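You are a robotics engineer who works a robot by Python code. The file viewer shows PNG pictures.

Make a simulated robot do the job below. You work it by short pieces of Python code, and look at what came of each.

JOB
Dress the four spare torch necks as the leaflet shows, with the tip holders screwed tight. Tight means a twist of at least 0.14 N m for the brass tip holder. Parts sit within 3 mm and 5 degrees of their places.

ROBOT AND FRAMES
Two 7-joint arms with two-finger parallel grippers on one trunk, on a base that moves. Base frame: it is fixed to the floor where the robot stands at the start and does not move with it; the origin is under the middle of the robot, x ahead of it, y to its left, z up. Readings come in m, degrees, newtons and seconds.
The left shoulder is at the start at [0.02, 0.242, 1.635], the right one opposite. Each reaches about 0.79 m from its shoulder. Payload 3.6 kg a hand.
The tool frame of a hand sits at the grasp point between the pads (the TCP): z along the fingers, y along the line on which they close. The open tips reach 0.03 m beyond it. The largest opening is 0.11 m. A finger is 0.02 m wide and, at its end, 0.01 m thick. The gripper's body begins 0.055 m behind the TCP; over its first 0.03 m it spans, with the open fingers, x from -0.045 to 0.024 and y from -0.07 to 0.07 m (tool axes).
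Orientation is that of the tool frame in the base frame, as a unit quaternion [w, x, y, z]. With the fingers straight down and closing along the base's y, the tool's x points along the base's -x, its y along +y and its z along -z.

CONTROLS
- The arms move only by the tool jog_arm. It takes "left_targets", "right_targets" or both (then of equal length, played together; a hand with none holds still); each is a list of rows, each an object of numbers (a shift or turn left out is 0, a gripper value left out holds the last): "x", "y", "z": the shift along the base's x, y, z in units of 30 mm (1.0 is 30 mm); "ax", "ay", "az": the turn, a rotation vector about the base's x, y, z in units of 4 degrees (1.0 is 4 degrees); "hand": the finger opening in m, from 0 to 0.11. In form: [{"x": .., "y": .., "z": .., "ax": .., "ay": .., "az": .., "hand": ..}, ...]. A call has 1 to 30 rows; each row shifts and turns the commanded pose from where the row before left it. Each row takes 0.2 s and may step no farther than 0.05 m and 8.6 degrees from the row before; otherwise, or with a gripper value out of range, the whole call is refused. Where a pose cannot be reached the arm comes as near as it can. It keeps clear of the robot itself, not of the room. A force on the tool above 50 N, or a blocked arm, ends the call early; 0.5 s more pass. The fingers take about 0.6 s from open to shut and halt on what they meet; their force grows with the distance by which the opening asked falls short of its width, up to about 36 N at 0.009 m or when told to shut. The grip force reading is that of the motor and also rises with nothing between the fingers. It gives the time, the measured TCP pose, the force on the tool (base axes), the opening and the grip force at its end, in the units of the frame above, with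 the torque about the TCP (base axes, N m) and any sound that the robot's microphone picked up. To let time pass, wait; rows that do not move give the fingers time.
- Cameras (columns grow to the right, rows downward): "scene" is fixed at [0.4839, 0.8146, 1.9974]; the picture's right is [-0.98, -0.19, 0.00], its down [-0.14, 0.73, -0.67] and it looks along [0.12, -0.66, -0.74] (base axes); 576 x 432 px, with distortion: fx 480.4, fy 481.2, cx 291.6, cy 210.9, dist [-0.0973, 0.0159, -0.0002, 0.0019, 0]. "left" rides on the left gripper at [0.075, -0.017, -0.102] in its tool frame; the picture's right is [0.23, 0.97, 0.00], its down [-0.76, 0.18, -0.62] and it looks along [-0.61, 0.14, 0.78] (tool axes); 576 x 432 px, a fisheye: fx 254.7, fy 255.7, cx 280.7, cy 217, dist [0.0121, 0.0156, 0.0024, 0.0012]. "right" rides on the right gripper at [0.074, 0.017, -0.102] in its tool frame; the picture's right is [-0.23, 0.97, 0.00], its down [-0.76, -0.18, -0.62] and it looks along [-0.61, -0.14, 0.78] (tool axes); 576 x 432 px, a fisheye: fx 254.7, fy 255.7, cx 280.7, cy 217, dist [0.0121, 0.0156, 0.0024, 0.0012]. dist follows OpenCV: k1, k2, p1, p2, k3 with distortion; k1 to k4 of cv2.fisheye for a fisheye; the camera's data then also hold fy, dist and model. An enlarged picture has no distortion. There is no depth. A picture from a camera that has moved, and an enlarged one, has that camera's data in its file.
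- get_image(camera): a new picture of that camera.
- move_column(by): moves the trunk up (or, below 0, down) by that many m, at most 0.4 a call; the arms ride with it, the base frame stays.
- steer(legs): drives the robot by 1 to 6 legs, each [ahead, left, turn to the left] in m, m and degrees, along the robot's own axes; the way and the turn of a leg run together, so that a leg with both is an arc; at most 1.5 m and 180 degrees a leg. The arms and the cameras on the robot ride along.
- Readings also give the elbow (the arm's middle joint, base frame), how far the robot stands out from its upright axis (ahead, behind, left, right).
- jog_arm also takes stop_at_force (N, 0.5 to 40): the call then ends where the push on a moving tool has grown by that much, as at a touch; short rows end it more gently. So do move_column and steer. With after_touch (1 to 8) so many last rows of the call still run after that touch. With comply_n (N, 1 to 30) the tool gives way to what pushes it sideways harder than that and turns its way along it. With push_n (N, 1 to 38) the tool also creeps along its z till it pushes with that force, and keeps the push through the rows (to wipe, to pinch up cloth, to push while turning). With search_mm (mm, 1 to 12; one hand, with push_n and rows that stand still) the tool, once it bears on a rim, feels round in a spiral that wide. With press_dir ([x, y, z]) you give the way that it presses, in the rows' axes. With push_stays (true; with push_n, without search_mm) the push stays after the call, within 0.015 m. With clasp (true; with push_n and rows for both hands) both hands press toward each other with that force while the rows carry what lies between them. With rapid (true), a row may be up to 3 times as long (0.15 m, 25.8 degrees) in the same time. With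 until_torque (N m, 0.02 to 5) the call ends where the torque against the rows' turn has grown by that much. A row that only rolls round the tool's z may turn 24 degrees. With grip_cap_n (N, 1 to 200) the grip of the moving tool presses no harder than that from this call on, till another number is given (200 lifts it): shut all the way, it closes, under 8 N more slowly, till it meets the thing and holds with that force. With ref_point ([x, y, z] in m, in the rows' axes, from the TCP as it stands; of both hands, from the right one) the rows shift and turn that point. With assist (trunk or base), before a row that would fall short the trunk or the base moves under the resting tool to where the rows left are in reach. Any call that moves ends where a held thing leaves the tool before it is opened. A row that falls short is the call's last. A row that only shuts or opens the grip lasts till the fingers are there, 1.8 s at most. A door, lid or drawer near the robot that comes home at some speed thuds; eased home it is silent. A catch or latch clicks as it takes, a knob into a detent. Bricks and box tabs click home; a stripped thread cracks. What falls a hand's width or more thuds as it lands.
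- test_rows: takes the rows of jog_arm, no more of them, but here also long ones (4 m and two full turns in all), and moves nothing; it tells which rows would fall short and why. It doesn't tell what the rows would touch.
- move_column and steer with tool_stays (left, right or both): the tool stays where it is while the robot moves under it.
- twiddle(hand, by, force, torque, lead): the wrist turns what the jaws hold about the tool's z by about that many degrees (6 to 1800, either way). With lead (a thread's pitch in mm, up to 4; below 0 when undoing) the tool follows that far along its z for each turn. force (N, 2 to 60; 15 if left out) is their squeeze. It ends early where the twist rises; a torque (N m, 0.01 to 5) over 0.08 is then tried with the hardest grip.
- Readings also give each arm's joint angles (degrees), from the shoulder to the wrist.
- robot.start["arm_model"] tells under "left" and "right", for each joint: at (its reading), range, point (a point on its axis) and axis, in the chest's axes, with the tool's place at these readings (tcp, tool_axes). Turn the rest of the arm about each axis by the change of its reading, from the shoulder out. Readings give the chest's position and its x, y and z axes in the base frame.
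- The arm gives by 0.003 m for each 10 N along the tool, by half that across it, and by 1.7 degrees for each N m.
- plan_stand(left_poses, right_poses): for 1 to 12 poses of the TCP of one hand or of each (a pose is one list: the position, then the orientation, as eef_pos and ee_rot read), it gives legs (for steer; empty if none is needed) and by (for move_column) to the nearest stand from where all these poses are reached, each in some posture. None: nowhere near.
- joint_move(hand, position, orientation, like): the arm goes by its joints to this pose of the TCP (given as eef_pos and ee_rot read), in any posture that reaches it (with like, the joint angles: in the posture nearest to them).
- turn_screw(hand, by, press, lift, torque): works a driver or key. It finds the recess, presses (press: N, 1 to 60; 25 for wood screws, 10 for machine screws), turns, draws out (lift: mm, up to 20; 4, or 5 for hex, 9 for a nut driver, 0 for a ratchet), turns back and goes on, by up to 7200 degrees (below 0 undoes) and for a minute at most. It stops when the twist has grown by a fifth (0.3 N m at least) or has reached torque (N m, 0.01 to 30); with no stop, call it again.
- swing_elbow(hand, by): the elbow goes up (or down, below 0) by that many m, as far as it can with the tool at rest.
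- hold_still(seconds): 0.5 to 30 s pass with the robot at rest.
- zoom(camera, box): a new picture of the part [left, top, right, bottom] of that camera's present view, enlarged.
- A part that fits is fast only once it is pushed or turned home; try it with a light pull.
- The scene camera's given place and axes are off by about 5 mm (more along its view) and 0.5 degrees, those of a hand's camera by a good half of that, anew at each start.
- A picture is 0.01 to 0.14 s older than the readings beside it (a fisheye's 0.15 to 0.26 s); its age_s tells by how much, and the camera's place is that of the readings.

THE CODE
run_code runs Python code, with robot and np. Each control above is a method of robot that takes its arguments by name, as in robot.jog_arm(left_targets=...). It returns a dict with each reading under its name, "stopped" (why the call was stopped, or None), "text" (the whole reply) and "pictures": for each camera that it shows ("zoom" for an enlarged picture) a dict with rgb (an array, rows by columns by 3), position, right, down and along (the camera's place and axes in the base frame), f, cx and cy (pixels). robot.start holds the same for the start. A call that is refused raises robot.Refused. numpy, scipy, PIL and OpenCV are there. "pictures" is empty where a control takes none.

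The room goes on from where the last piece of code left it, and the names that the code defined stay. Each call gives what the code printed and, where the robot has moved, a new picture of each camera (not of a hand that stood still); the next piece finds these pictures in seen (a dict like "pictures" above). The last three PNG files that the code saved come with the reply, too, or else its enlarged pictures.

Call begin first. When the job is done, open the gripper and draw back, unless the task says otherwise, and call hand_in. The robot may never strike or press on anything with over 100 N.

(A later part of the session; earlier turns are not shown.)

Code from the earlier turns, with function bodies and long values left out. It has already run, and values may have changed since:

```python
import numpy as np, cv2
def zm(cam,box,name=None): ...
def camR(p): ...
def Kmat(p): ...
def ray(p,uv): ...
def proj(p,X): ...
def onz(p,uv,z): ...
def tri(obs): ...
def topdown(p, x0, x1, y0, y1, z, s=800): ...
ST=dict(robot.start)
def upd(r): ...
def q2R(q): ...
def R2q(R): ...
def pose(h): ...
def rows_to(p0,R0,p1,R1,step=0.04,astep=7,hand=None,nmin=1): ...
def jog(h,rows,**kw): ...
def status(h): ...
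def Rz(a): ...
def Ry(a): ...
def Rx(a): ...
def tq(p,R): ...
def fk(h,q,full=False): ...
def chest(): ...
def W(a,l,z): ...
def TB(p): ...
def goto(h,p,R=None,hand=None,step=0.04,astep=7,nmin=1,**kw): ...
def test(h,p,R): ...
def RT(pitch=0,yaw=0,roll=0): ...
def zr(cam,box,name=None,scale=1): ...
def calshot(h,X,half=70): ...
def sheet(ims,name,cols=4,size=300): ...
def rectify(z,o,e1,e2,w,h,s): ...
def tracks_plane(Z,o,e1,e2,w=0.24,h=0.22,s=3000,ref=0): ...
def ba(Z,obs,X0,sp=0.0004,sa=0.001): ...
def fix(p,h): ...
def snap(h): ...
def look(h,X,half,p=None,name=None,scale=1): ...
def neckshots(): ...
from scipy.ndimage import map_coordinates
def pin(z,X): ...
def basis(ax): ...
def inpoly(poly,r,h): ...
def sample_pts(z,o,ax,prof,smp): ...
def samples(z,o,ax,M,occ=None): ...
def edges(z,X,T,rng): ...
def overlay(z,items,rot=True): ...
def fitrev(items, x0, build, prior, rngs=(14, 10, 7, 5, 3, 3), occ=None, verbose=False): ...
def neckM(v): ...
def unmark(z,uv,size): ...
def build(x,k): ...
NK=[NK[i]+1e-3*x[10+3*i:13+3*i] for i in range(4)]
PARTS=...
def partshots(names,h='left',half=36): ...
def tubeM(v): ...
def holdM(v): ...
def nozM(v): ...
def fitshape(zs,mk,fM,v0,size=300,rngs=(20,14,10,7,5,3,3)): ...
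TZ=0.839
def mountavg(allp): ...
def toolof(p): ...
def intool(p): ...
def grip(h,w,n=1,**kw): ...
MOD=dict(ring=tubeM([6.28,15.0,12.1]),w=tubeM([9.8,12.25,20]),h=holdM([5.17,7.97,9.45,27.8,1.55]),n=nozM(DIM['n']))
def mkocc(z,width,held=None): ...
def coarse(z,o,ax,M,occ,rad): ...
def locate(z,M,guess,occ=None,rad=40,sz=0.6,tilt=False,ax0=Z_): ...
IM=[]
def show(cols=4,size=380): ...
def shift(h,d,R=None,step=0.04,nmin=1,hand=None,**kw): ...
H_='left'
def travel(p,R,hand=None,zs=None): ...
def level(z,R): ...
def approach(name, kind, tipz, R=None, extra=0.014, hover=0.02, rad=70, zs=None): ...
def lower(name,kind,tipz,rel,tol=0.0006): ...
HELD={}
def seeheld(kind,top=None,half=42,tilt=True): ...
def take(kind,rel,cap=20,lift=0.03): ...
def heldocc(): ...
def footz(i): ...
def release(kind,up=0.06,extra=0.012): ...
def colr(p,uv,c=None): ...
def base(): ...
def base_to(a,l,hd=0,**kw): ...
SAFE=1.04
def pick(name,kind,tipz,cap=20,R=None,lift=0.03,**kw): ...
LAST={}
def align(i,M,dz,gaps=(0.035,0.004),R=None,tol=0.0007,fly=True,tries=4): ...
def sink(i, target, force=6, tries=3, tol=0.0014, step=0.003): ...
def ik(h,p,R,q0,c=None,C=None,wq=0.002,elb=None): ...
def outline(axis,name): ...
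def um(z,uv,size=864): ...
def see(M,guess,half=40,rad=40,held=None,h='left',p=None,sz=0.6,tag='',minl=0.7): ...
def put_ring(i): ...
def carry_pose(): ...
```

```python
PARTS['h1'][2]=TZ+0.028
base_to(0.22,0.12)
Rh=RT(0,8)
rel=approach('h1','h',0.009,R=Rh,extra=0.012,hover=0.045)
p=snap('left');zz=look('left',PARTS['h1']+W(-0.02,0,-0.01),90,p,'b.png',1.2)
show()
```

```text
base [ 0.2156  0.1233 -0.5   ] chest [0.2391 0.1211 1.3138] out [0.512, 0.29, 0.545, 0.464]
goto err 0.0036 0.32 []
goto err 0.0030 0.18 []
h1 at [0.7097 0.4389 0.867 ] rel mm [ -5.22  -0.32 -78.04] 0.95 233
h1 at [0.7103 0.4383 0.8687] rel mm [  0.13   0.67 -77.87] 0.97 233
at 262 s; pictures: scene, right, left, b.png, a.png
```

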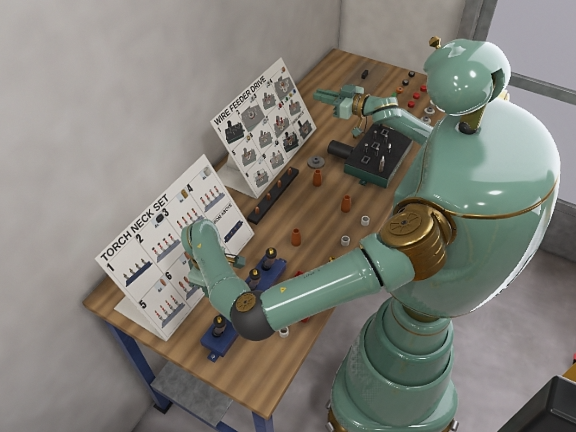

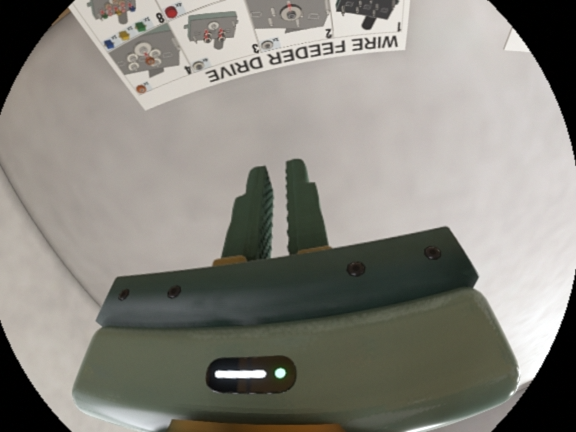

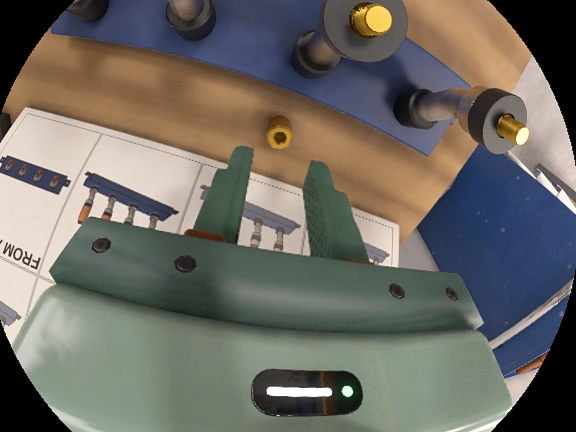

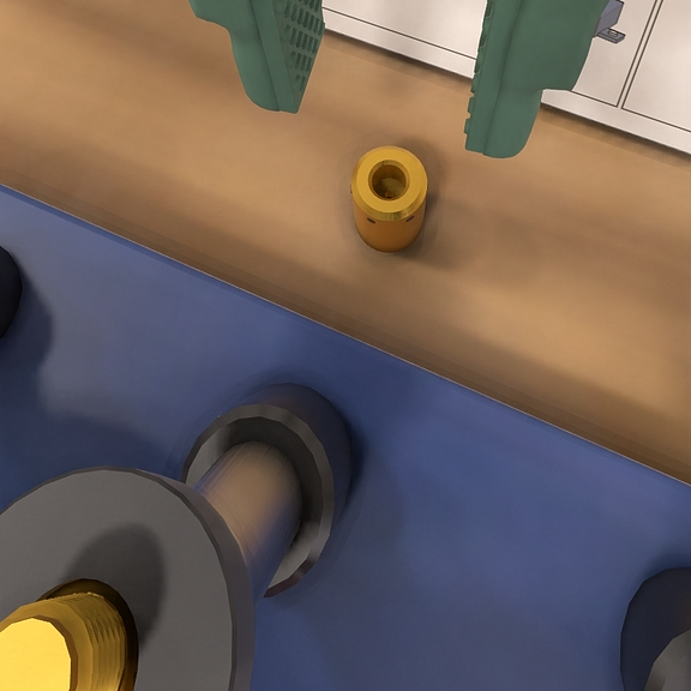

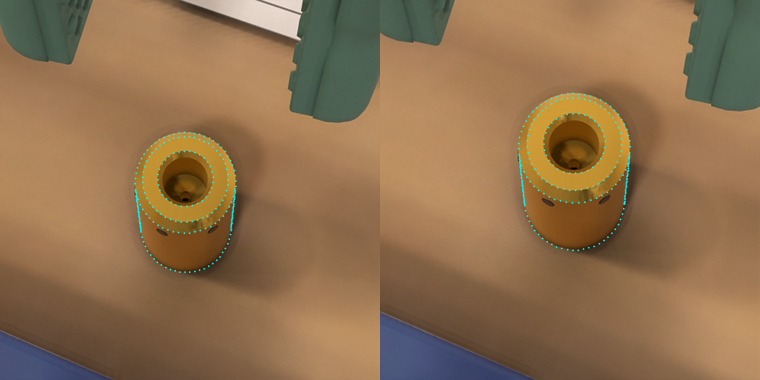

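```python
print(TB(onz(zz,unmark(zz,(345,335),691),0.865)))
rel=lower('h1','h',0.009,rel,tol=0.0006)
assert np.linalg.norm(rel[:2])<0.0015
take('h',rel,cap=20,lift=0.04)
show()
```

```text
[0.6753 0.435  0.865 ]
h1 low at [0.7106 0.4378 0.8672] rel mm [  0.27  -0.2  -10.71] 0.91 233
left p [0.8151 0.1768 0.8774] F [-1.1, -0.7, 0.7] T [-0.01, -0.01, 0.0] w 0.0307 gf 0.1 j [58.7, 43.3, -79.4, 73.1, 93.2, -82.9, 63.7]
left p [0.8141 0.1775 0.8781] F [-0.2, -0.6, -0.4] T [-0.01, -0.01, -0.01] w 0.0179 gf 17.8 j [58.7, 43.2, -79.3, 73.1, 93.3, -83.1, 63.8]
held top [-0.5167  0.22   11.0357] foot [-0.6255  0.2412 39.0355] tilt [ 0.2226 -0.0434] {'inl': 0.99, 'rms': 0.2, 'n': 141} w 0.0179 gf 17.5
at 269 s; pictures: scene, left, a.png
```

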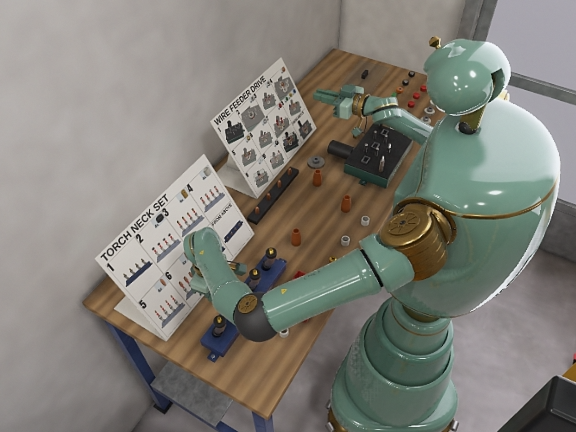

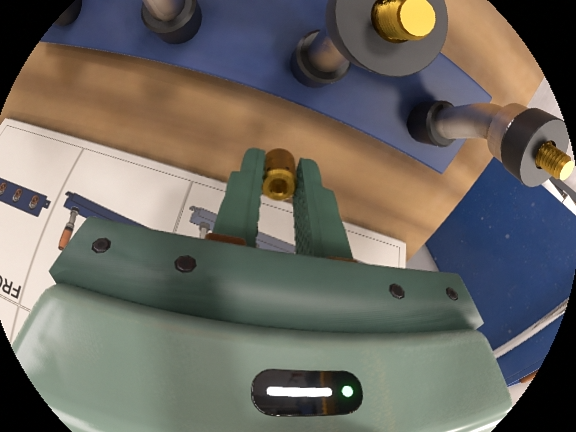

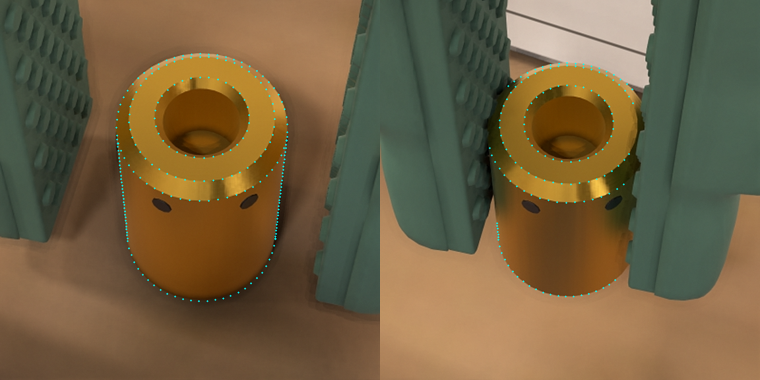

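```python
MOD['nr']=dict(prof=[(0,0),(3.93,0),(4.88,-1),(4.88,-11.8),(14.6,-11.8),(15,-12.2),(15,-23.5),(14.6,-23.9),(0,-23.9)],circ=[1,5,6],sil=[2,5])
def align(i,M,dz,gaps=(0.035,0.004),R=None,tol=0.0007,fly=True,tries=4):
    R=RT(0) if R is None else R
    T=NK[i]+[0,0,dz]
    if fly: travel(T+[0,0,gaps[0]]-R@HELD['foot'],R,zs=max(SAFE,T[2]+gaps[0]+HELD['foot'][2]))
    for gi,g in enumerate(gaps):
        last=gi==len(gaps)-1
        for k in range(tries):
            X,rel,z=see(M,T,half=44,rad=20,held=heldocc(),tag='neck%d'%i)
            Rt=toolof(z)[1];d=rel+[0,0,g]-Rt@HELD['foot']
            print('    off mm',(TB(d)*1e3).round(2),'tilt',np.degrees(TB(Rt@HELD['ax'])[:2]).round(2))
            if not last:
                if np.linalg.norm(d[:2])>0.006: raise RuntimeError('far off')
                shift(H_,d+[0,0,gaps[gi+1]-g],level(z,R),step=0.015,stop_at_force=6);break
            if np.linalg.norm(d[:2])<tol or k==tries-1: break
            shift(H_,d*[0.8,0.8,1],stop_at_force=6)
    LAST['d']=d*[1,1,0]
    return g-d[2]
def where(i,M='nr',dz=0,tag=''):
    X,rel,z=see(MOD[M],NK[i]+[0,0,dz],half=44,held=heldocc(),sz=1.0,tag=tag)
    f=toolof(z)[1]@HELD['foot']-rel+[0,0,dz];print('   foot vs stud top (seen) mm',(TB(f)*1e3).round(2),'F',TB(ST[H_+'_contact_force']).round(1),'T',ST[H_+'_ft_torque']);return f
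gap=align(0,MOD['nr'],0,gaps=(0.03,0.004))
r=shift(H_,LAST['d']+[0,0,-gap-0.006],step=0.002,stop_at_force=4)
seeheld('h');where(0)
show()
```

```text
neck0 at [0.6279 0.5177 0.9628] rel mm [  0.4    1.96 -68.47] 0.77 181
    off mm [-0.11  1.94  0.56] tilt [-0.07  0.28]
neck0 at [0.6277 0.5168 0.9621] rel mm [ -0.1   -0.02 -42.14] 0.95 109
    off mm [-0.83 -0.25  0.89] tilt [-0.38 -0.03]
neck0 at [0.6268 0.5169 0.9632] rel mm [  0.59   1.56 -43.29] 0.97 106
    off mm [-0.17  1.36 -0.25] tilt [-0.42  0.02]
neck0 at [0.6267 0.5164 0.963 ] rel mm [  0.39   0.7  -42.98] 0.96 108
    off mm [-0.34  0.48  0.05] tilt [-0.38 -0.01]
held top [-0.5966  0.2087 11.2053] foot [-0.6459  0.2295 39.2052] tilt [ 0.101  -0.0425] {'inl': 1.0, 'rms': 0.21, 'n': 143} w 0.0179 gf 18.1
 at [0.6283 0.5176 0.9624] rel mm [  0.44   0.19 -32.83] 0.98 88
   foot vs stud top (seen) mm [ 0.38  0.02 -6.37] F [-0.5  0.  -0.8] T [-0.01, 0.03, -0.02]
at 279 s; pictures: scene, left, a.png
```

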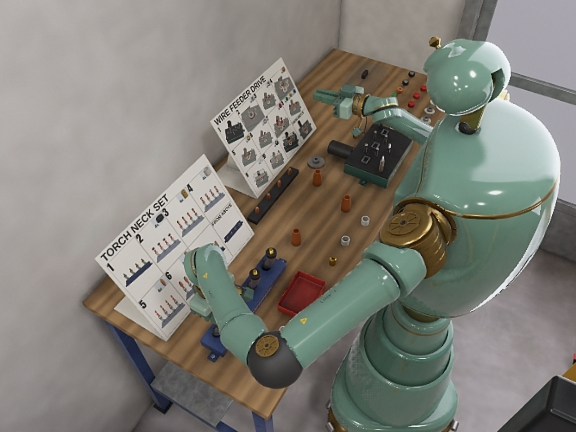

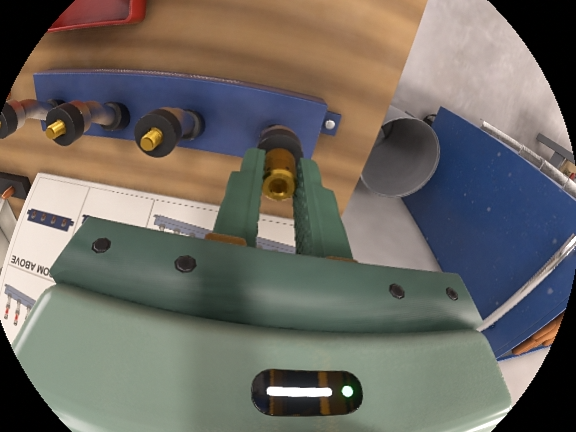

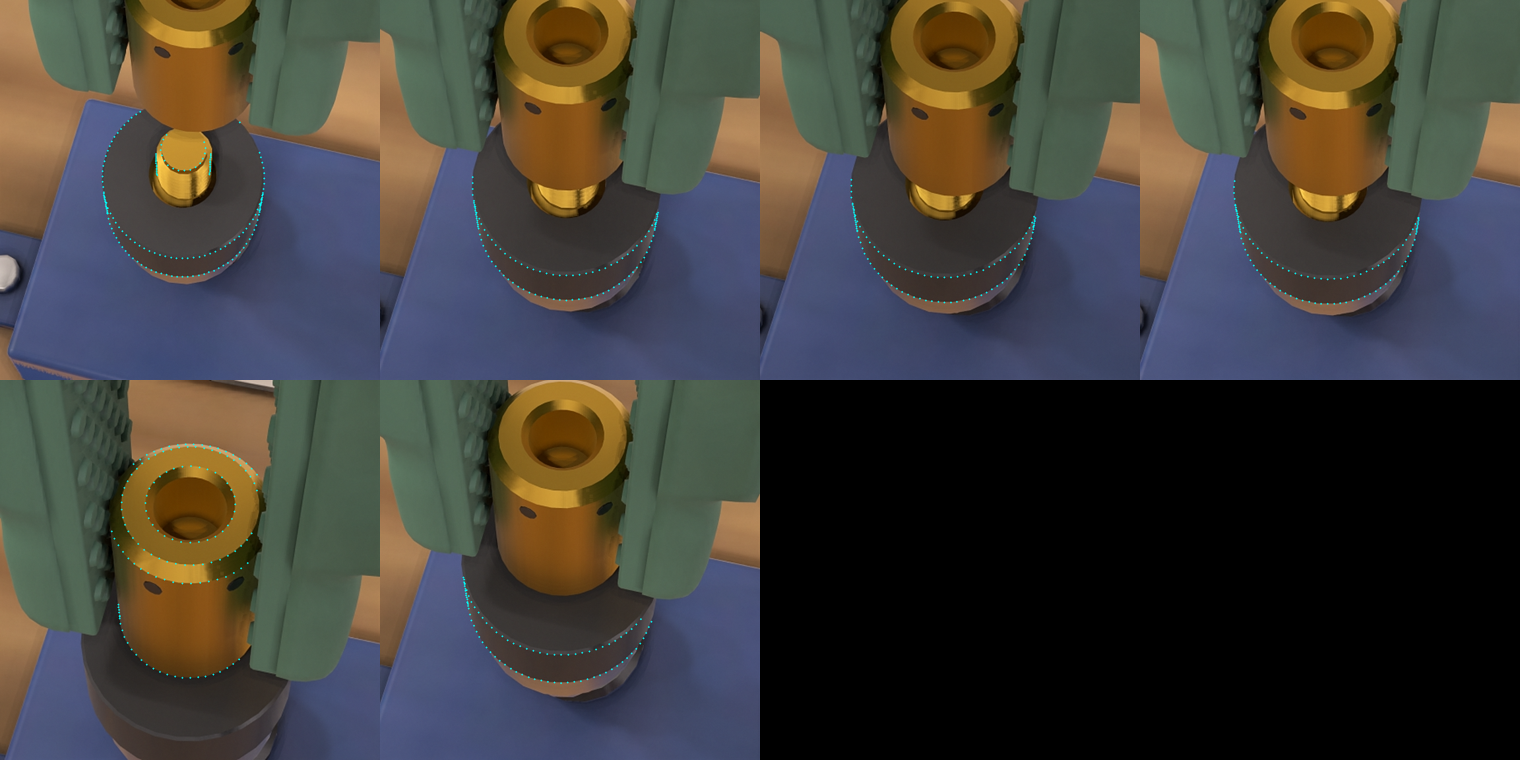

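```python
r=shift(H_,[0,0,-0.007],step=0.001,stop_at_force=4)
print(r['text'])
seeheld('h');where(0)
show()
```

```text
STOPPED: stopped in row 4 (left hand): the force on the tool changed by as much as was asked; the commanded pose now lies on the row's line, as far along as the tool got
clock: 280.8
left_eef_pos: [0.7637, 0.2793, 0.9946]
left_ee_rot: [0.002, 0.168, 0.986, 0.0]
left_contact_force: [-0.7, -0.1, 1.8]
left_ft_torque: [0.02, 0.02, -0.03]
left_grip_width: 0.0179
left_grasp_force: 17.5
left_joint angles: [63.0, 70.6, -76.4, 103.3, 104.4, -92.6, 61.0]
left_elbow: [0.5691, 0.4844, 1.2527]
right_eef_pos: [0.6057, -0.3741, 1.1715]
right_ee_rot: [0.666, 0.127, 0.726, -0.115]
right_contact_force: [0.0, -0.8, -0.4]
right_ft_torque: [-0.01, 0.01, -0.01]
right_grip_width: 0.0106
right_grasp_force: 0.1
right_joint angles: [4.4, 29.9, -9.2, 135.7, 8.3, -59.8, 51.6]
right_elbow: [0.1871, -0.3527, 1.0384]
left joints allow a turn about the tool's z of: [230.0, -110.0]
trunk travel left (down, up): [-0.427, 0.337]
robot x, y, heading: [0.2442, 0.0445, -19.9]
stands out: [0.512, 0.29, 0.594, 0.464]
chest position: [0.2652, 0.0343, 1.3138]
chest axes: [[0.9401, -0.336, -0.0583], [0.3365, 0.9417, 0.0001], [0.0549, -0.0197, 0.9983]]
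stopped in row 4 (left hand): the force on the tool changed by as much as was asked; the commanded pose now lies on the row's line, as far along as the tool got
held top [-0.5317  0.1975 11.3729] foot [-0.5675  0.2581 39.3728] tilt [ 0.0733 -0.124 ] {'inl': 1.0, 'rms': 0.23, 'n': 143} w 0.0179 gf 17.3
 at [0.6271 0.5173 0.9626] rel mm [  0.54   0.52 -31.24] 0.96 83
   foot vs stud top (seen) mm [ 0.14 -0.27 -8.13] F [-1.1  0.9  0.5] T [0.0, 0.03, -0.05]
at 282 s; pictures: scene, a.png
```

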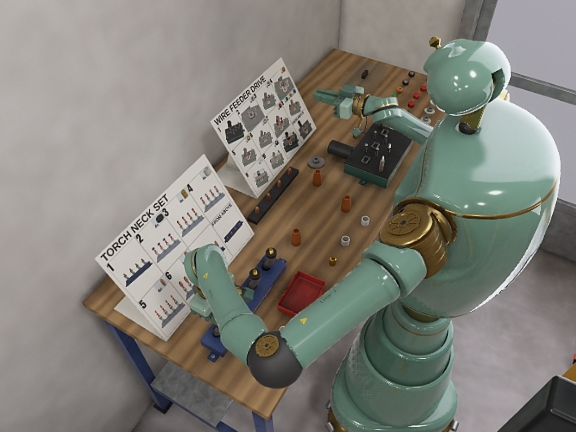

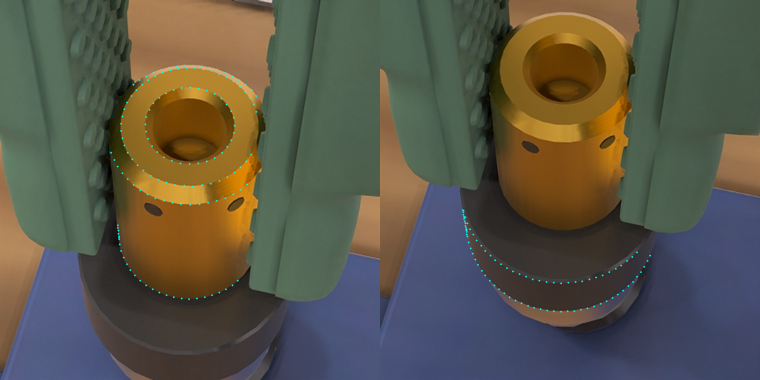

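```python
def roll(deg,per=10,dz=0.0,**kw):
    n=int(np.ceil(abs(deg)/per));return jog(H_,[dict(az=float(-deg/n/4),z=float(dz/n/0.03))]*n,**kw)
ref=pose(H_)[1]@(HELD['foot']-[0,0.25e-3,0])
r=roll(180,10,push_n=4,until_torque=0.1,ref_point=[float(v) for v in ref])
print(r['text'])
seeheld('h');where(0)
show()
```

```text
clock: 285.9
left_eef_pos: [0.7631, 0.2778, 0.9935]
left_ee_rot: [-0.001, 0.986, -0.167, -0.004]
left_contact_force: [-6.3, 1.8, 4.5]
left_ft_torque: [0.01, 0.08, 0.01]
left_grip_width: 0.0179
left_grasp_force: 17.0
left_joint angles: [54.0, 68.9, -64.8, 102.4, 104.4, -98.0, -118.1]
left_elbow: [0.5687, 0.4826, 1.2363]
right_eef_pos: [0.6067, -0.3746, 1.1712]
right_ee_rot: [0.667, 0.126, 0.726, -0.115]
right_contact_force: [0.3, 0.0, 0.3]
right_ft_torque: [0.03, -0.01, -0.01]
right_grip_width: 0.0106
right_grasp_force: 0.0
right_joint angles: [4.4, 29.9, -9.2, 135.7, 8.3, -59.8, 51.6]
right_elbow: [0.1871, -0.3527, 1.0384]
left joints allow a turn about the tool's z of: [50.0, -290.0]
trunk travel left (down, up): [-0.427, 0.337]
robot x, y, heading: [0.2442, 0.0445, -19.9]
stands out: [0.511, 0.29, 0.593, 0.464]
chest position: [0.2651, 0.0341, 1.3134]
chest axes: [[0.9402, -0.3358, -0.0574], [0.3364, 0.9417, 0.0003], [0.054, -0.0196, 0.9983]]
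held top [-0.6311  0.2044 11.2853] foot [-0.5712  0.2421 39.2852] tilt [-0.1227 -0.0772] {'inl': 0.93, 'rms': 0.25, 'n': 143} w 0.0179 gf 17.9
 at [0.627  0.5169 0.962 ] rel mm [ -1.33  -0.05 -30.59] 0.88 78
   foot vs stud top (seen) mm [ 0.43 -0.22 -8.69] F [-6.4 -0.8  4.3] T [-0.01, 0.16, 0.02]
at 287 s; pictures: scene, left, a.png
```

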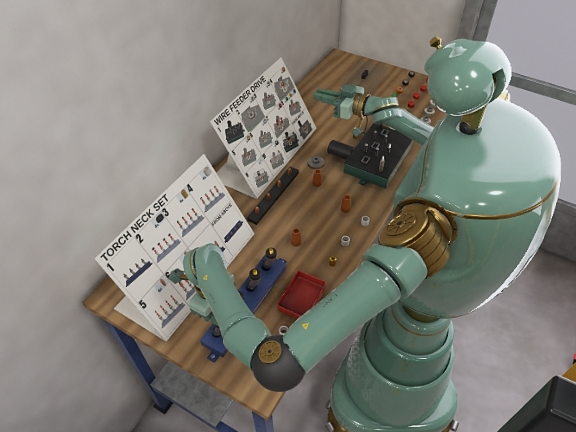

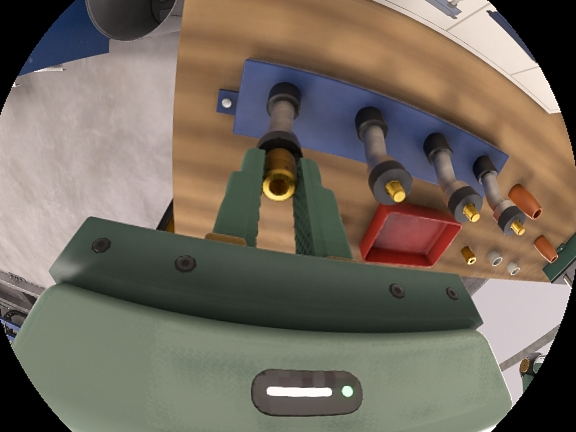

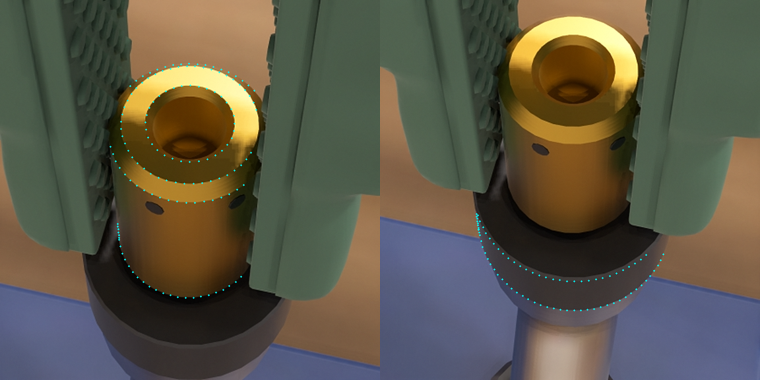

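```python
grip(H_,0.030,3);roll(-180,20)
MOD['hr']=dict(prof=[(4.37,-0.8),(5.17,0),(7.97,0),(9.45,-1.55),(9.45,-27.5),(4.37,-27.5)],circ=[1,2,3],sil=[3])
def centre_on(i,M,dz,want,tol=0.0007,R=None,tries=3):
    # bring the TCP over what sits on neck i, its origin at want (m) below the TCP
    for k in range(tries):
        X,rel,z=see(M,NK[i]+[0,0,dz],sz=1.0,tag='centre')
        d=rel+[0,0,want]-toolof(z)[1]@[-0.0002,0.00025,0]
        if np.linalg.norm(d[:2])<tol and abs(d[2])<0.002: break
        if k<tries-1: shift(H_,d*[0.8,0.8,1],stop_at_force=6)
    return X,d
X,d=centre_on(0,MOD['hr'],0.0193,0.011)
print('holder top over stud top',(X-NK[0])[2]*1e3)
r=upd(robot.twiddle(hand='left',by=540,force=12,torque=0.07,lead=1.5));print(r['text'])
X,rel,z=see(MOD['hr'],NK[0]+[0,0,0.017],sz=1.5);print('holder top over stud top',(X-NK[0])[2]*1e3)
show()
```

```text
centre at [0.6284 0.5163 0.9823] rel mm [ -1.96  -0.08 -10.9 ] 0.95 205
centre at [0.6274 0.5173 0.9823] rel mm [ -0.69  -0.11 -10.1 ] 0.94 205
centre at [0.6273 0.517  0.9815] rel mm [  0.57   0.74 -11.54] 0.96 205
holder top over stud top 18.43117153626539
clock: 320.9
left_eef_pos: [0.7636, 0.2787, 0.9911]
left_ee_rot: [0.0, 0.985, -0.17, -0.001]
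left_contact_force: [-0.2, 0.4, 0.5]
left_mean force: [-0.17, 0.23, -0.37]
left_ft_torque: [-0.03, -0.03, 0.02]
left_grip_width: 0.0291
left_grasp_force: 0.1
left_joint angles: [46.0, 67.5, -55.0, 102.8, 103.5, -101.8, -117.5]
left_elbow: [0.5619, 0.4814, 1.2172]
right_eef_pos: [0.6077, -0.3738, 1.171]
right_ee_rot: [0.666, 0.126, 0.727, -0.114]
right_contact_force: [0.3, -0.3, 0.4]
right_mean force: [-0.29, 0.07, -0.2]
right_ft_torque: [0.0, 0.01, -0.02]
right_grip_width: 0.0106
right_grasp_force: 0.0
right_joint angles: [4.4, 29.9, -9.2, 135.7, 8.3, -59.8, 51.6]
right_elbow: [0.1871, -0.3527, 1.0384]
trunk travel left (down, up): [-0.426, 0.337]
robot x, y, heading: [0.2443, 0.0445, -19.9]
stands out: [0.512, 0.29, 0.593, 0.463]
chest position: [0.2658, 0.0346, 1.3133]
chest axes: [[0.9401, -0.336, -0.0585], [0.3365, 0.9417, -0.0001], [0.0551, -0.0196, 0.9983]]
fingers rolled: 540.0
strokes: 4
 at [0.6283 0.5174 0.9802] rel mm [ -0.35   0.15 -11.25] 0.96 205
holder top over stud top 17.16654868454459
at 321 s; pictures: scene, left, a.png
```

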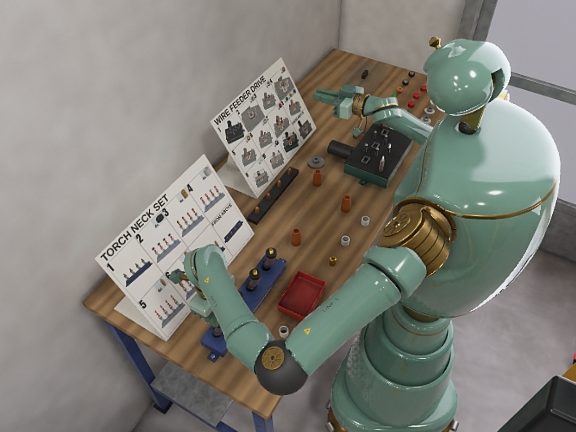

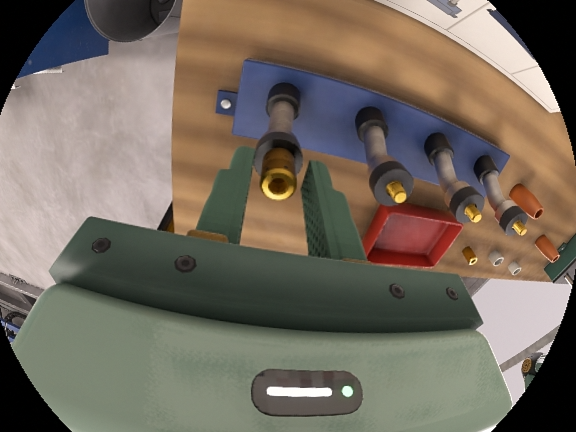

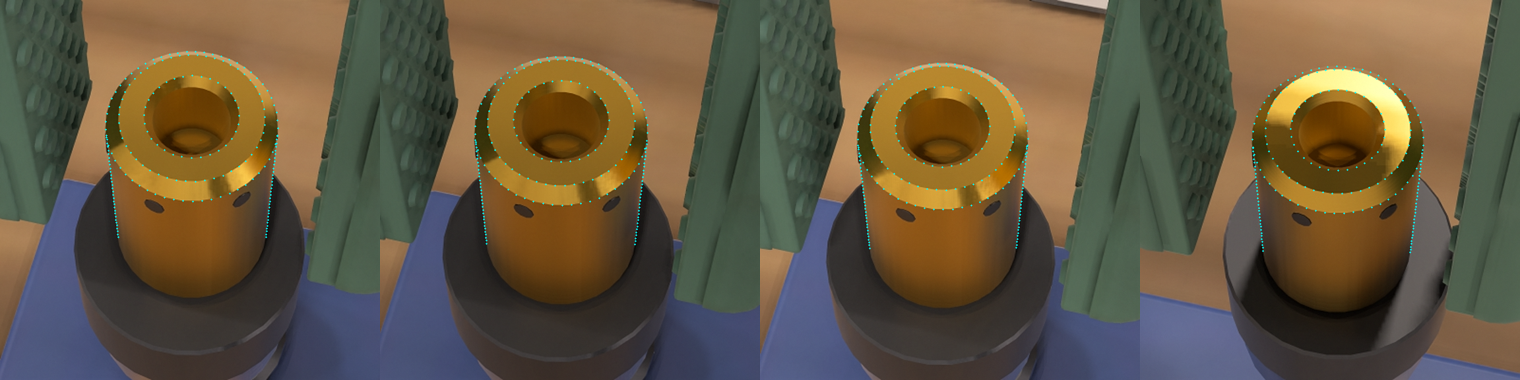

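```python
def brief(r):
    L=r['text'].split('\n');k=[i for i,l in enumerate(L) if l.startswith('chest axes')][0]
    print([l for l in L[:k] if l.startswith('left') and ('force' in l or 'torque' in l or 'width' in l or 'allow' in l)],L[k+1:])
r=upd(robot.twiddle(hand='left',by=540,force=15,torque=0.2,lead=1.5));brief(r);status('left')
X,rel,z=see(MOD['hr'],NK[0]+[0,0,0.016],sz=1.5);print('holder top over stud top',(X-NK[0])[2]*1e3)
show()
```

```text
['left_contact_force: [-0.1, 0.4, -0.6]', 'left_mean force: [-0.42, 0.28, 0.29]', 'left_ft_torque: [0.0, 0.01, 0.0]', 'left_grip_width: 0.0293', 'left_grasp_force: 0.1'] ['fingers rolled: 418.0', 'strokes: 5', 'stopped: the twist at the wrist rose to the torque asked for']
left p [0.7635 0.279  0.9898] F [-0.1, 0.4, -0.6] T [0.0, 0.01, 0.0] w 0.0293 gf 0.1 j [48.5, 68.2, -58.6, 102.8, 103.2, -99.5, 0.9]
 at [0.6278 0.5167 0.9782] rel mm [  0.33  -0.02 -10.94] 0.98 205
holder top over stud top 15.173191366860905
at 361 s; pictures: scene, left, a.png
```

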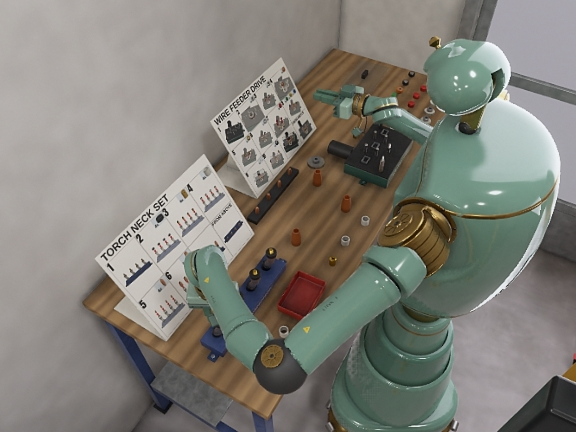

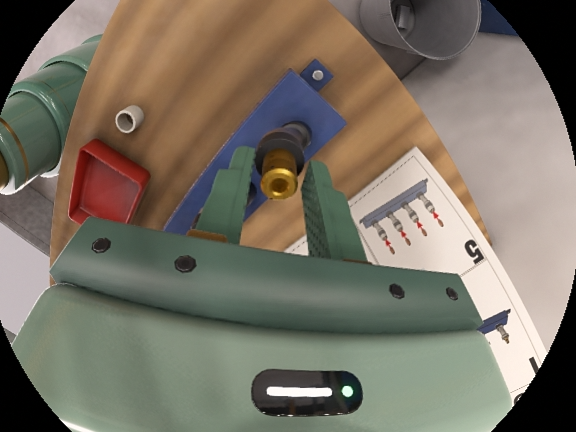

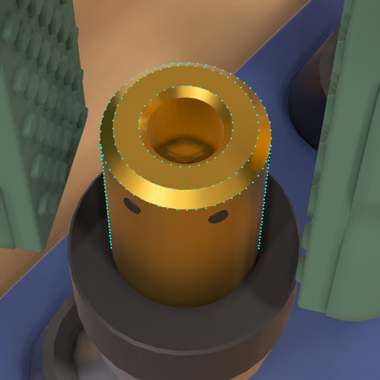

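```python
def meanT(n=8):
    T=[];F=[]
    for k in range(n):
        upd(robot.hold_still(seconds=0.5));T.append(ST[H_+'_ft_torque']);F.append(ST[H_+'_contact_force'])
    return np.mean(T,0),np.mean(F,0)
def holeangle(i):
    n0=len(IM);p=snap(H_);g=NK[i]+[0,0,0.016];z=look(H_,g-[0,0,0.012],36,p)
    X,ax,info,ov=locate(z,MOD['hr'],g,mkocc(z,ST[H_+'_grip_width']),40,1.0)
    c=z['position']-X;ph=np.degrees(np.arctan2(c[1],c[0]));th=np.radians(ph+np.arange(-55,55.01,0.25));hs=np.arange(-7.5,-3.4,0.1)*1e-3
    G=X+np.stack([0.00945*np.cos(th)[None,:]+0*hs[:,None],0.00945*np.sin(th)[None,:]+0*hs[:,None],hs[:,None]+0*th[None,:]],-1)
    uv=pin(z,G);f=z['rgb'].astype(float);v=map_coordinates(f[...,0]-f[...,2],[uv[...,1],uv[...,0]],order=1)
    from scipy.ndimage import gaussian_filter
    s=gaussian_filter(v,(3,8))-gaussian_filter(v,(10,40));a,b=np.unravel_index(np.argmin(s[:,40:-40]),s[:,40:-40].shape)
    return (np.degrees(th[b+40]))%60,hs[a],z
def proof(i,goal=0.19,maxdeg=14):
    a0,_,z0=holeangle(i)
    grip(H_,0.0,1,grip_cap_n=200);T0,F0=meanT();print('base T',T0,'F',F0,'hole',a0,'gf',ST[H_+'_grasp_force'])
    tot=0;T=T0
    while tot<maxdeg:
        st=1.0 if abs(T[2])>0.06 else 1.5
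        roll(st,st);tot+=st;T,F=meanT(6);print('  turned',tot,'Tz %.3f'%T[2],'F',F.round(1))
        if T[2]>goal: break
    grip(H_,0.030,3);a1,_,z1=holeangle(i);print('holder turned cw by',(a0-a1+30)%60-30)
    IM.append(z0['rgb'][::-1,::-1]);IM.append(z1['rgb'][::-1,::-1])
proof(0);show()
```

```text
base T [-0.01   -0.0112  0.0138] F [-0.4125  0.2375  0.9625] hole 13.450528374158068 gf 35.9
  turned 1.5 Tz 0.083 F [-1.1  0.2  1. ]
  turned 2.5 Tz 0.092 F [-1.2  0.6  1.3]
  turned 3.5 Tz 0.073 F [-1.4  0.6  0.8]
  turned 4.5 Tz 0.088 F [2.4 0.8 1.6]
  turned 5.5 Tz 0.098 F [2.9 1.  1.9]
  turned 6.5 Tz 0.088 F [2.6 0.4 0.3]
  turned 7.5 Tz 0.077 F [-0.2 -2.7  1.2]
  turned 8.5 Tz 0.087 F [-0.2 -3.1  1.1]
  turned 9.5 Tz 0.092 F [-1.3 -0.2  1.2]
  turned 10.5 Tz 0.102 F [2.5 0.7 1.6]
  turned 11.5 Tz 0.093 F [2.3 0.4 1.7]
  turned 12.5 Tz 0.080 F [2.6 0.9 1.5]
  turned 13.5 Tz 0.077 F [-1.1  0.3  1.1]
  turned 14.5 Tz 0.078 F [-1.2 -0.3  1.3]
holder turned cw by 11.762713876719062
at 416 s; pictures: scene, left, a.png
```

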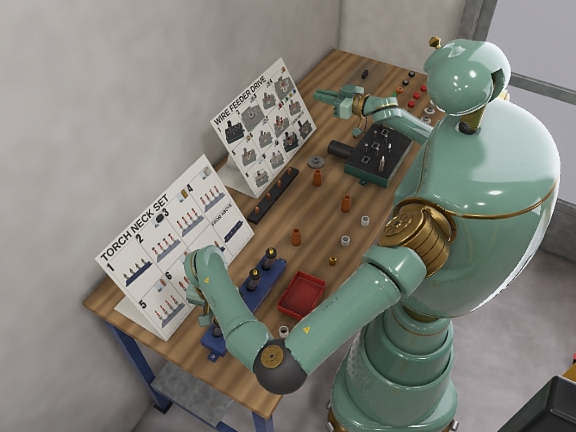

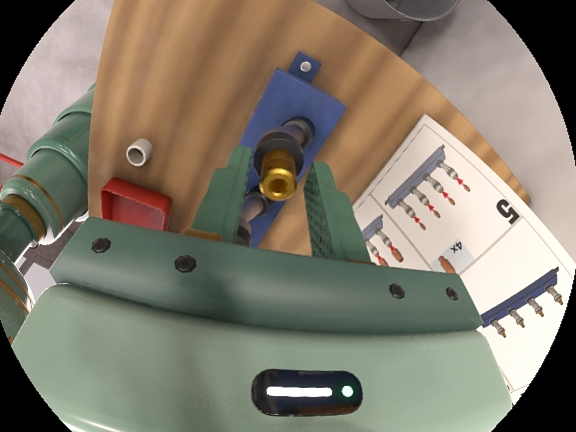

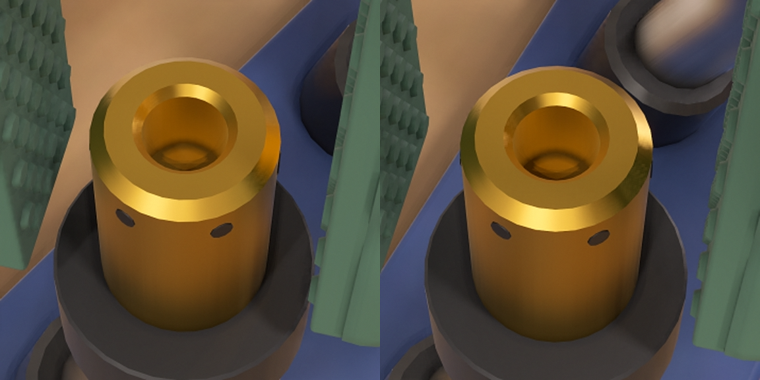

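```python
roll(-90,15)
X,d=centre_on(0,MOD['hr'],0.016,0.012)
a0,_,z0=holeangle(0)
grip(H_,0.0,1,grip_cap_n=200);T0,F0=meanT(4);print('base T',T0,'F',F0,'hole',a0)
def yawnow():
    R=pose(H_)[1];return np.degrees(np.arctan2(-R[1,0],-R[0,0]))
y0=yawnow()
for k in range(3):
    r=roll(15,2.5,until_torque=0.17);brief(r)
    ts=[r['left_ft_torque'][2]]
    for j in range(6):
        upd(robot.hold_still(seconds=0.5));ts.append(ST['left_ft_torque'][2])
    print('turned',y0-yawnow(),ts)
    if r['stopped']: break
a1,_,z1=holeangle(0);print('holder turned cw by',(a0-a1+30)%60-30)
IM.append(z0['rgb'][::-1,::-1]);IM.append(z1['rgb'][::-1,::-1]);show()
```

```text
centre at [0.6281 0.5173 0.9788] rel mm [ -0.7    0.3  -10.63] 0.98 205
centre at [0.6283 0.5173 0.9787] rel mm [  0.24  -0.1  -11.97] 0.95 205
base T [-0.01    0.015  -0.0275] F [-1.175  0.425  0.9  ] hole 3.098824719893372
STOPPED: stopped in row 3 (left hand): the torque grew by the amount asked; the commanded pose is now the measured one
['left_contact_force: [-1.4, -0.4, 0.7]', 'left_ft_torque: [0.02, 0.0, -0.16]', 'left_grip_width: 0.0175', 'left_grasp_force: 36.1', "left joints allow a turn about the tool's z of: [250.0, -100.0]"] ['stopped in row 3 (left hand): the torque grew by the amount asked; the commanded pose is now the measured one']
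turned 2.065874727140497 [-0.16, 0.04, 0.04, 0.04, 0.05, 0.05, 0.04]
holder turned cw by -1.4605712330412643
at 426 s; pictures: scene, left, a.png
```

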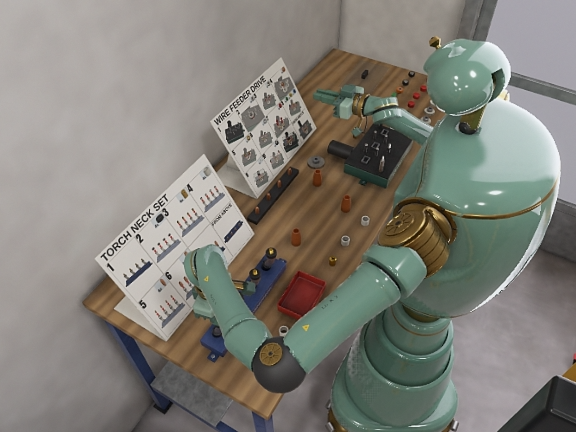

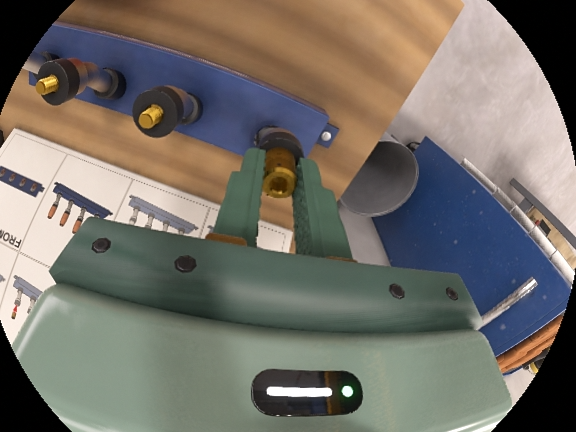

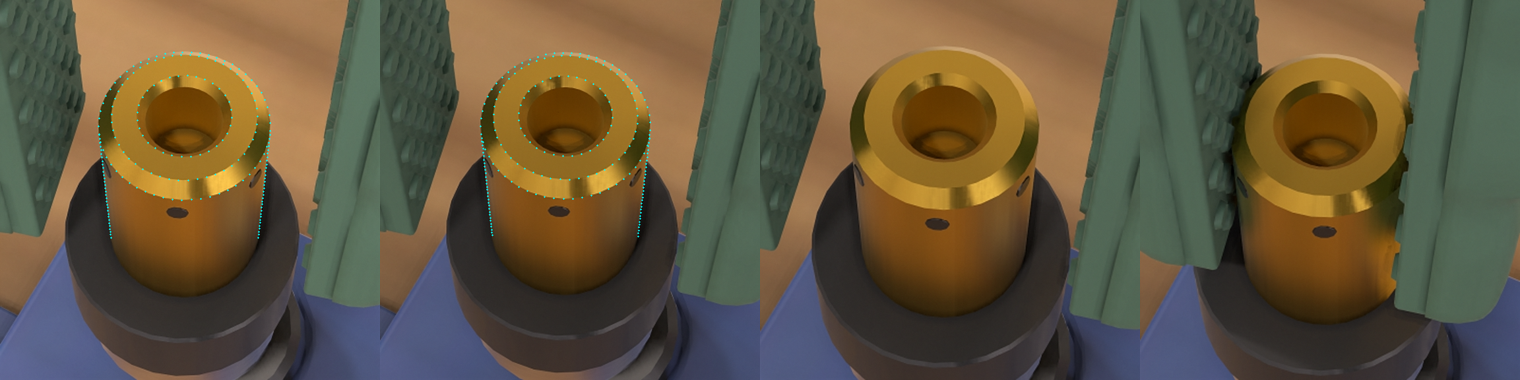

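```python
def slowtest(i,thr,deg=12,per=0.4):
    grip(H_,0.030,3);a0,_,z0=holeangle(i)
    grip(H_,0.0,1,grip_cap_n=200);T0,F0=meanT(4);y0=yawnow()
    r=roll(deg,per,until_torque=thr)
    ts=[r['left_ft_torque'][2]]
    for j in range(6):
        upd(robot.hold_still(seconds=0.5));ts.append(ST['left_ft_torque'][2])
    y1=yawnow();a1,_,z1=holeangle(i)
    grip(H_,0.030,3);a2,_,z2=holeangle(i)
    print('thr',thr,'T0 %.3f'%T0[2],'hand turned %.1f'%((y0-y1+180)%360-180),ts,'holder cw %.1f (held) %.1f (free)'%((a0-a1+30)%60-30,(a0-a2+30)%60-30),[l for l in r['text'].split('\n') if 'sound' in l or 'heard' in l])
    return r
for thr in(0.12,0.16): slowtest(0,thr)
```

```text
STOPPED: stopped in row 3 (left hand): the torque grew by the amount asked; the commanded pose is now the measured one
thr 0.12 T0 0.003 hand turned 0.2 [-0.01, -0.01, -0.04, -0.07, -0.04, -0.03, 0.0] holder cw 0.0 (held) 0.4 (free) []
STOPPED: stopped in row 3 (left hand): the torque grew by the amount asked; the commanded pose is now the measured one
thr 0.16 T0 0.005 hand turned 0.2 [-0.11, -0.02, -0.03, -0.03, -0.02, 0.0, -0.02] holder cw -0.7 (held) -0.3 (free) []
at 442 s; pictures: scene, left, 795_zoom.png, 809_zoom.png, 812_zoom.png
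```

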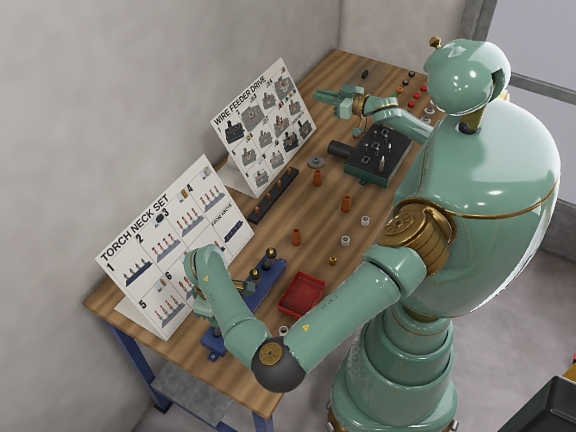

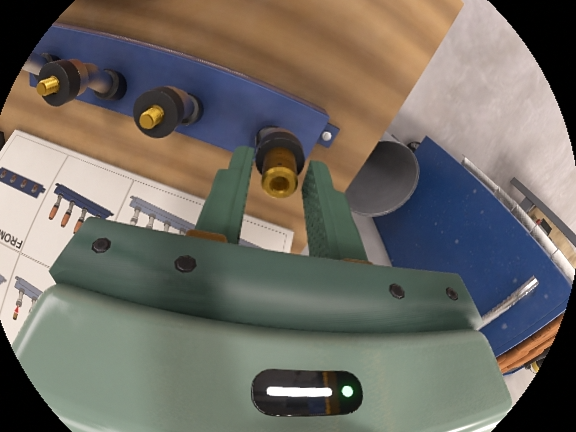

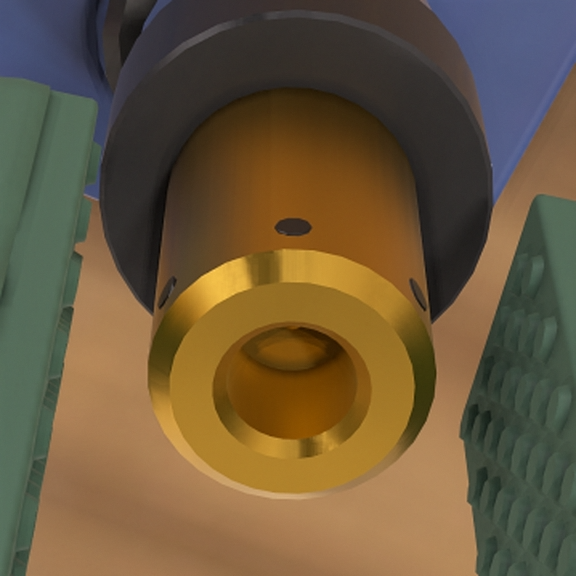

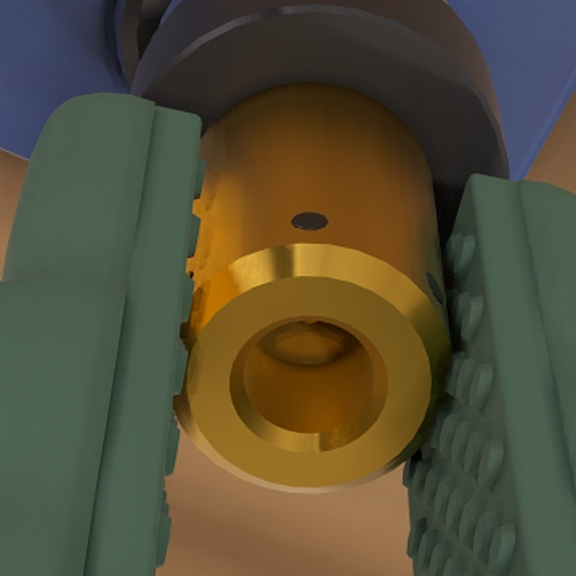

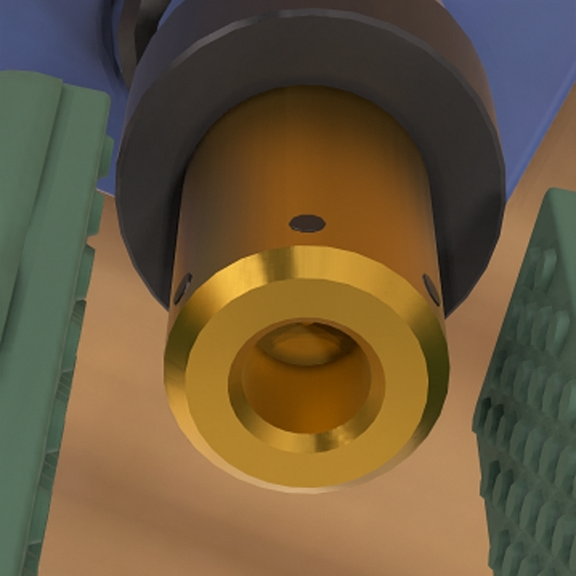

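```python
SOUNDS=[]
def upd(r):
    for k,v in r.items():
        if k not in('pictures',): ST[k]=v
    for l in r.get('text','').split('\n'):
        if any(w in l for w in('sound','heard','crack','click','thud','microphone')): SOUNDS.append((r.get('clock'),l));print('SOUND:',l)
    return r
r=slowtest(0,0.15,deg=3.0,per=0.1);brief(r)
r=slowtest(0,0.20,deg=3.0,per=0.1);brief(r)
show()
```

```text
STOPPED: stopped in row 6 (left hand): the torque grew by the amount asked; the commanded pose is now the measured one
thr 0.15 T0 0.008 hand turned 0.1 [-0.01, 0.0, 0.0, -0.04, 0.0, 0.01, -0.04] holder cw -0.2 (held) -0.1 (free) []
['left_contact_force: [-0.7, 0.1, 1.2]', 'left_ft_torque: [0.05, -0.04, -0.01]', 'left_grip_width: 0.0177', 'left_grasp_force: 35.9', "left joints allow a turn about the tool's z of: [250.0, -100.0]"] ['stopped in row 6 (left hand): the torque grew by the amount asked; the commanded pose is now the measured one']
thr 0.2 T0 0.018 hand turned 2.6 [0.15, 0.09, 0.08, 0.07, 0.09, 0.09, 0.07] holder cw 2.5 (held) 2.7 (free) []
['left_contact_force: [-1.4, 0.0, 1.3]', 'left_ft_torque: [0.03, 0.0, 0.15]', 'left_grip_width: 0.0178', 'left_grasp_force: 36.1', "left joints allow a turn about the tool's z of: [240.0, -100.0]"] []
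at 468 s; pictures: scene, 836_zoom.png, 850_zoom.png, 853_zoom.png
```

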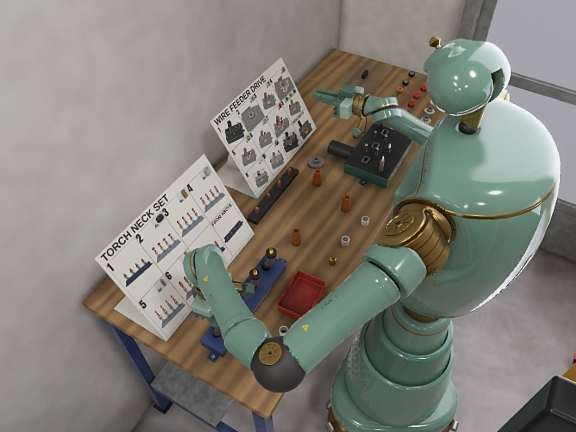

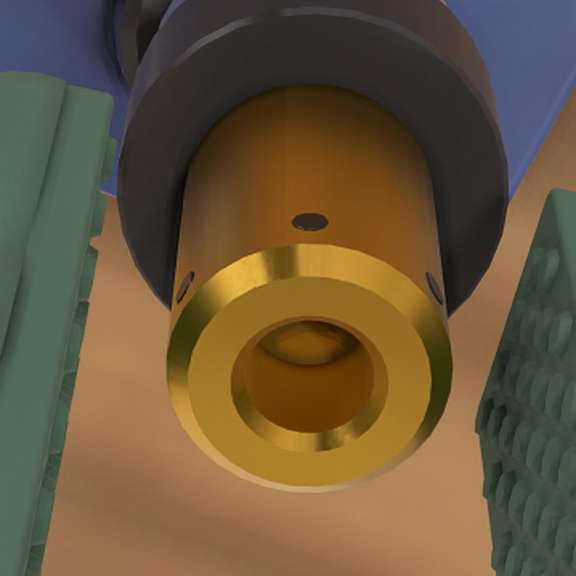

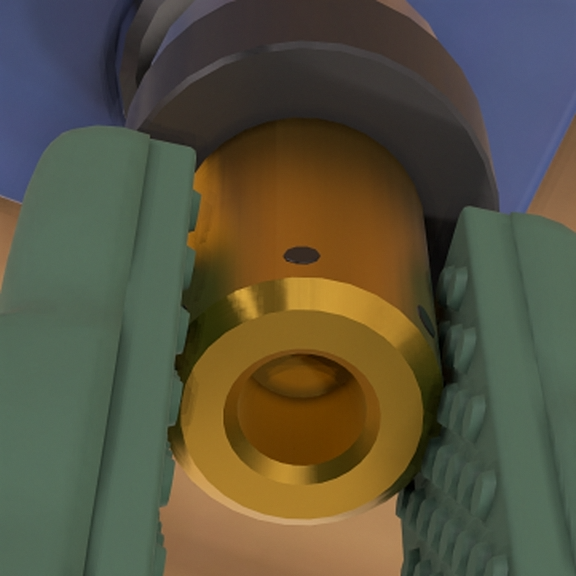

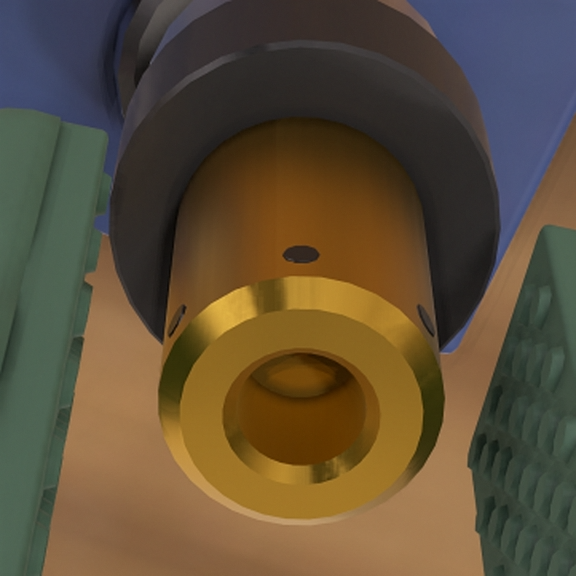

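```python
IM.clear()
a0,_,z0=holeangle(0)
grip(H_,0.0,1,grip_cap_n=200);T0,F0=meanT(4);y0=yawnow();print(T0)
for k in range(4):
    r=roll(10,0.8,until_torque=0.28 if k==0 else 0.2);t0=r['left_ft_torque'][2];T,F=meanT(10)
    a1,_,z1=holeangle(0)
    print('hand %.1f'%((y0-yawnow()+180)%360-180),'end',t0,'rest %.3f'%T[2],'F',F.round(1),'holder cw %.1f'%((a0-a1+10)%60-10))
    if r['stopped'] or T[2]>0.115: break
```

```text
[-0.0125  0.015  -0.005 ]
STOPPED: stopped in row 3 (left hand): the torque grew by the amount asked; the commanded pose is now the measured one
hand 1.4 end 0.0 rest 0.005 F [-1.2  0.5  1.3] holder cw 0.8
at 477 s; pictures: scene, left, 856_zoom.png, 874_zoom.png
```

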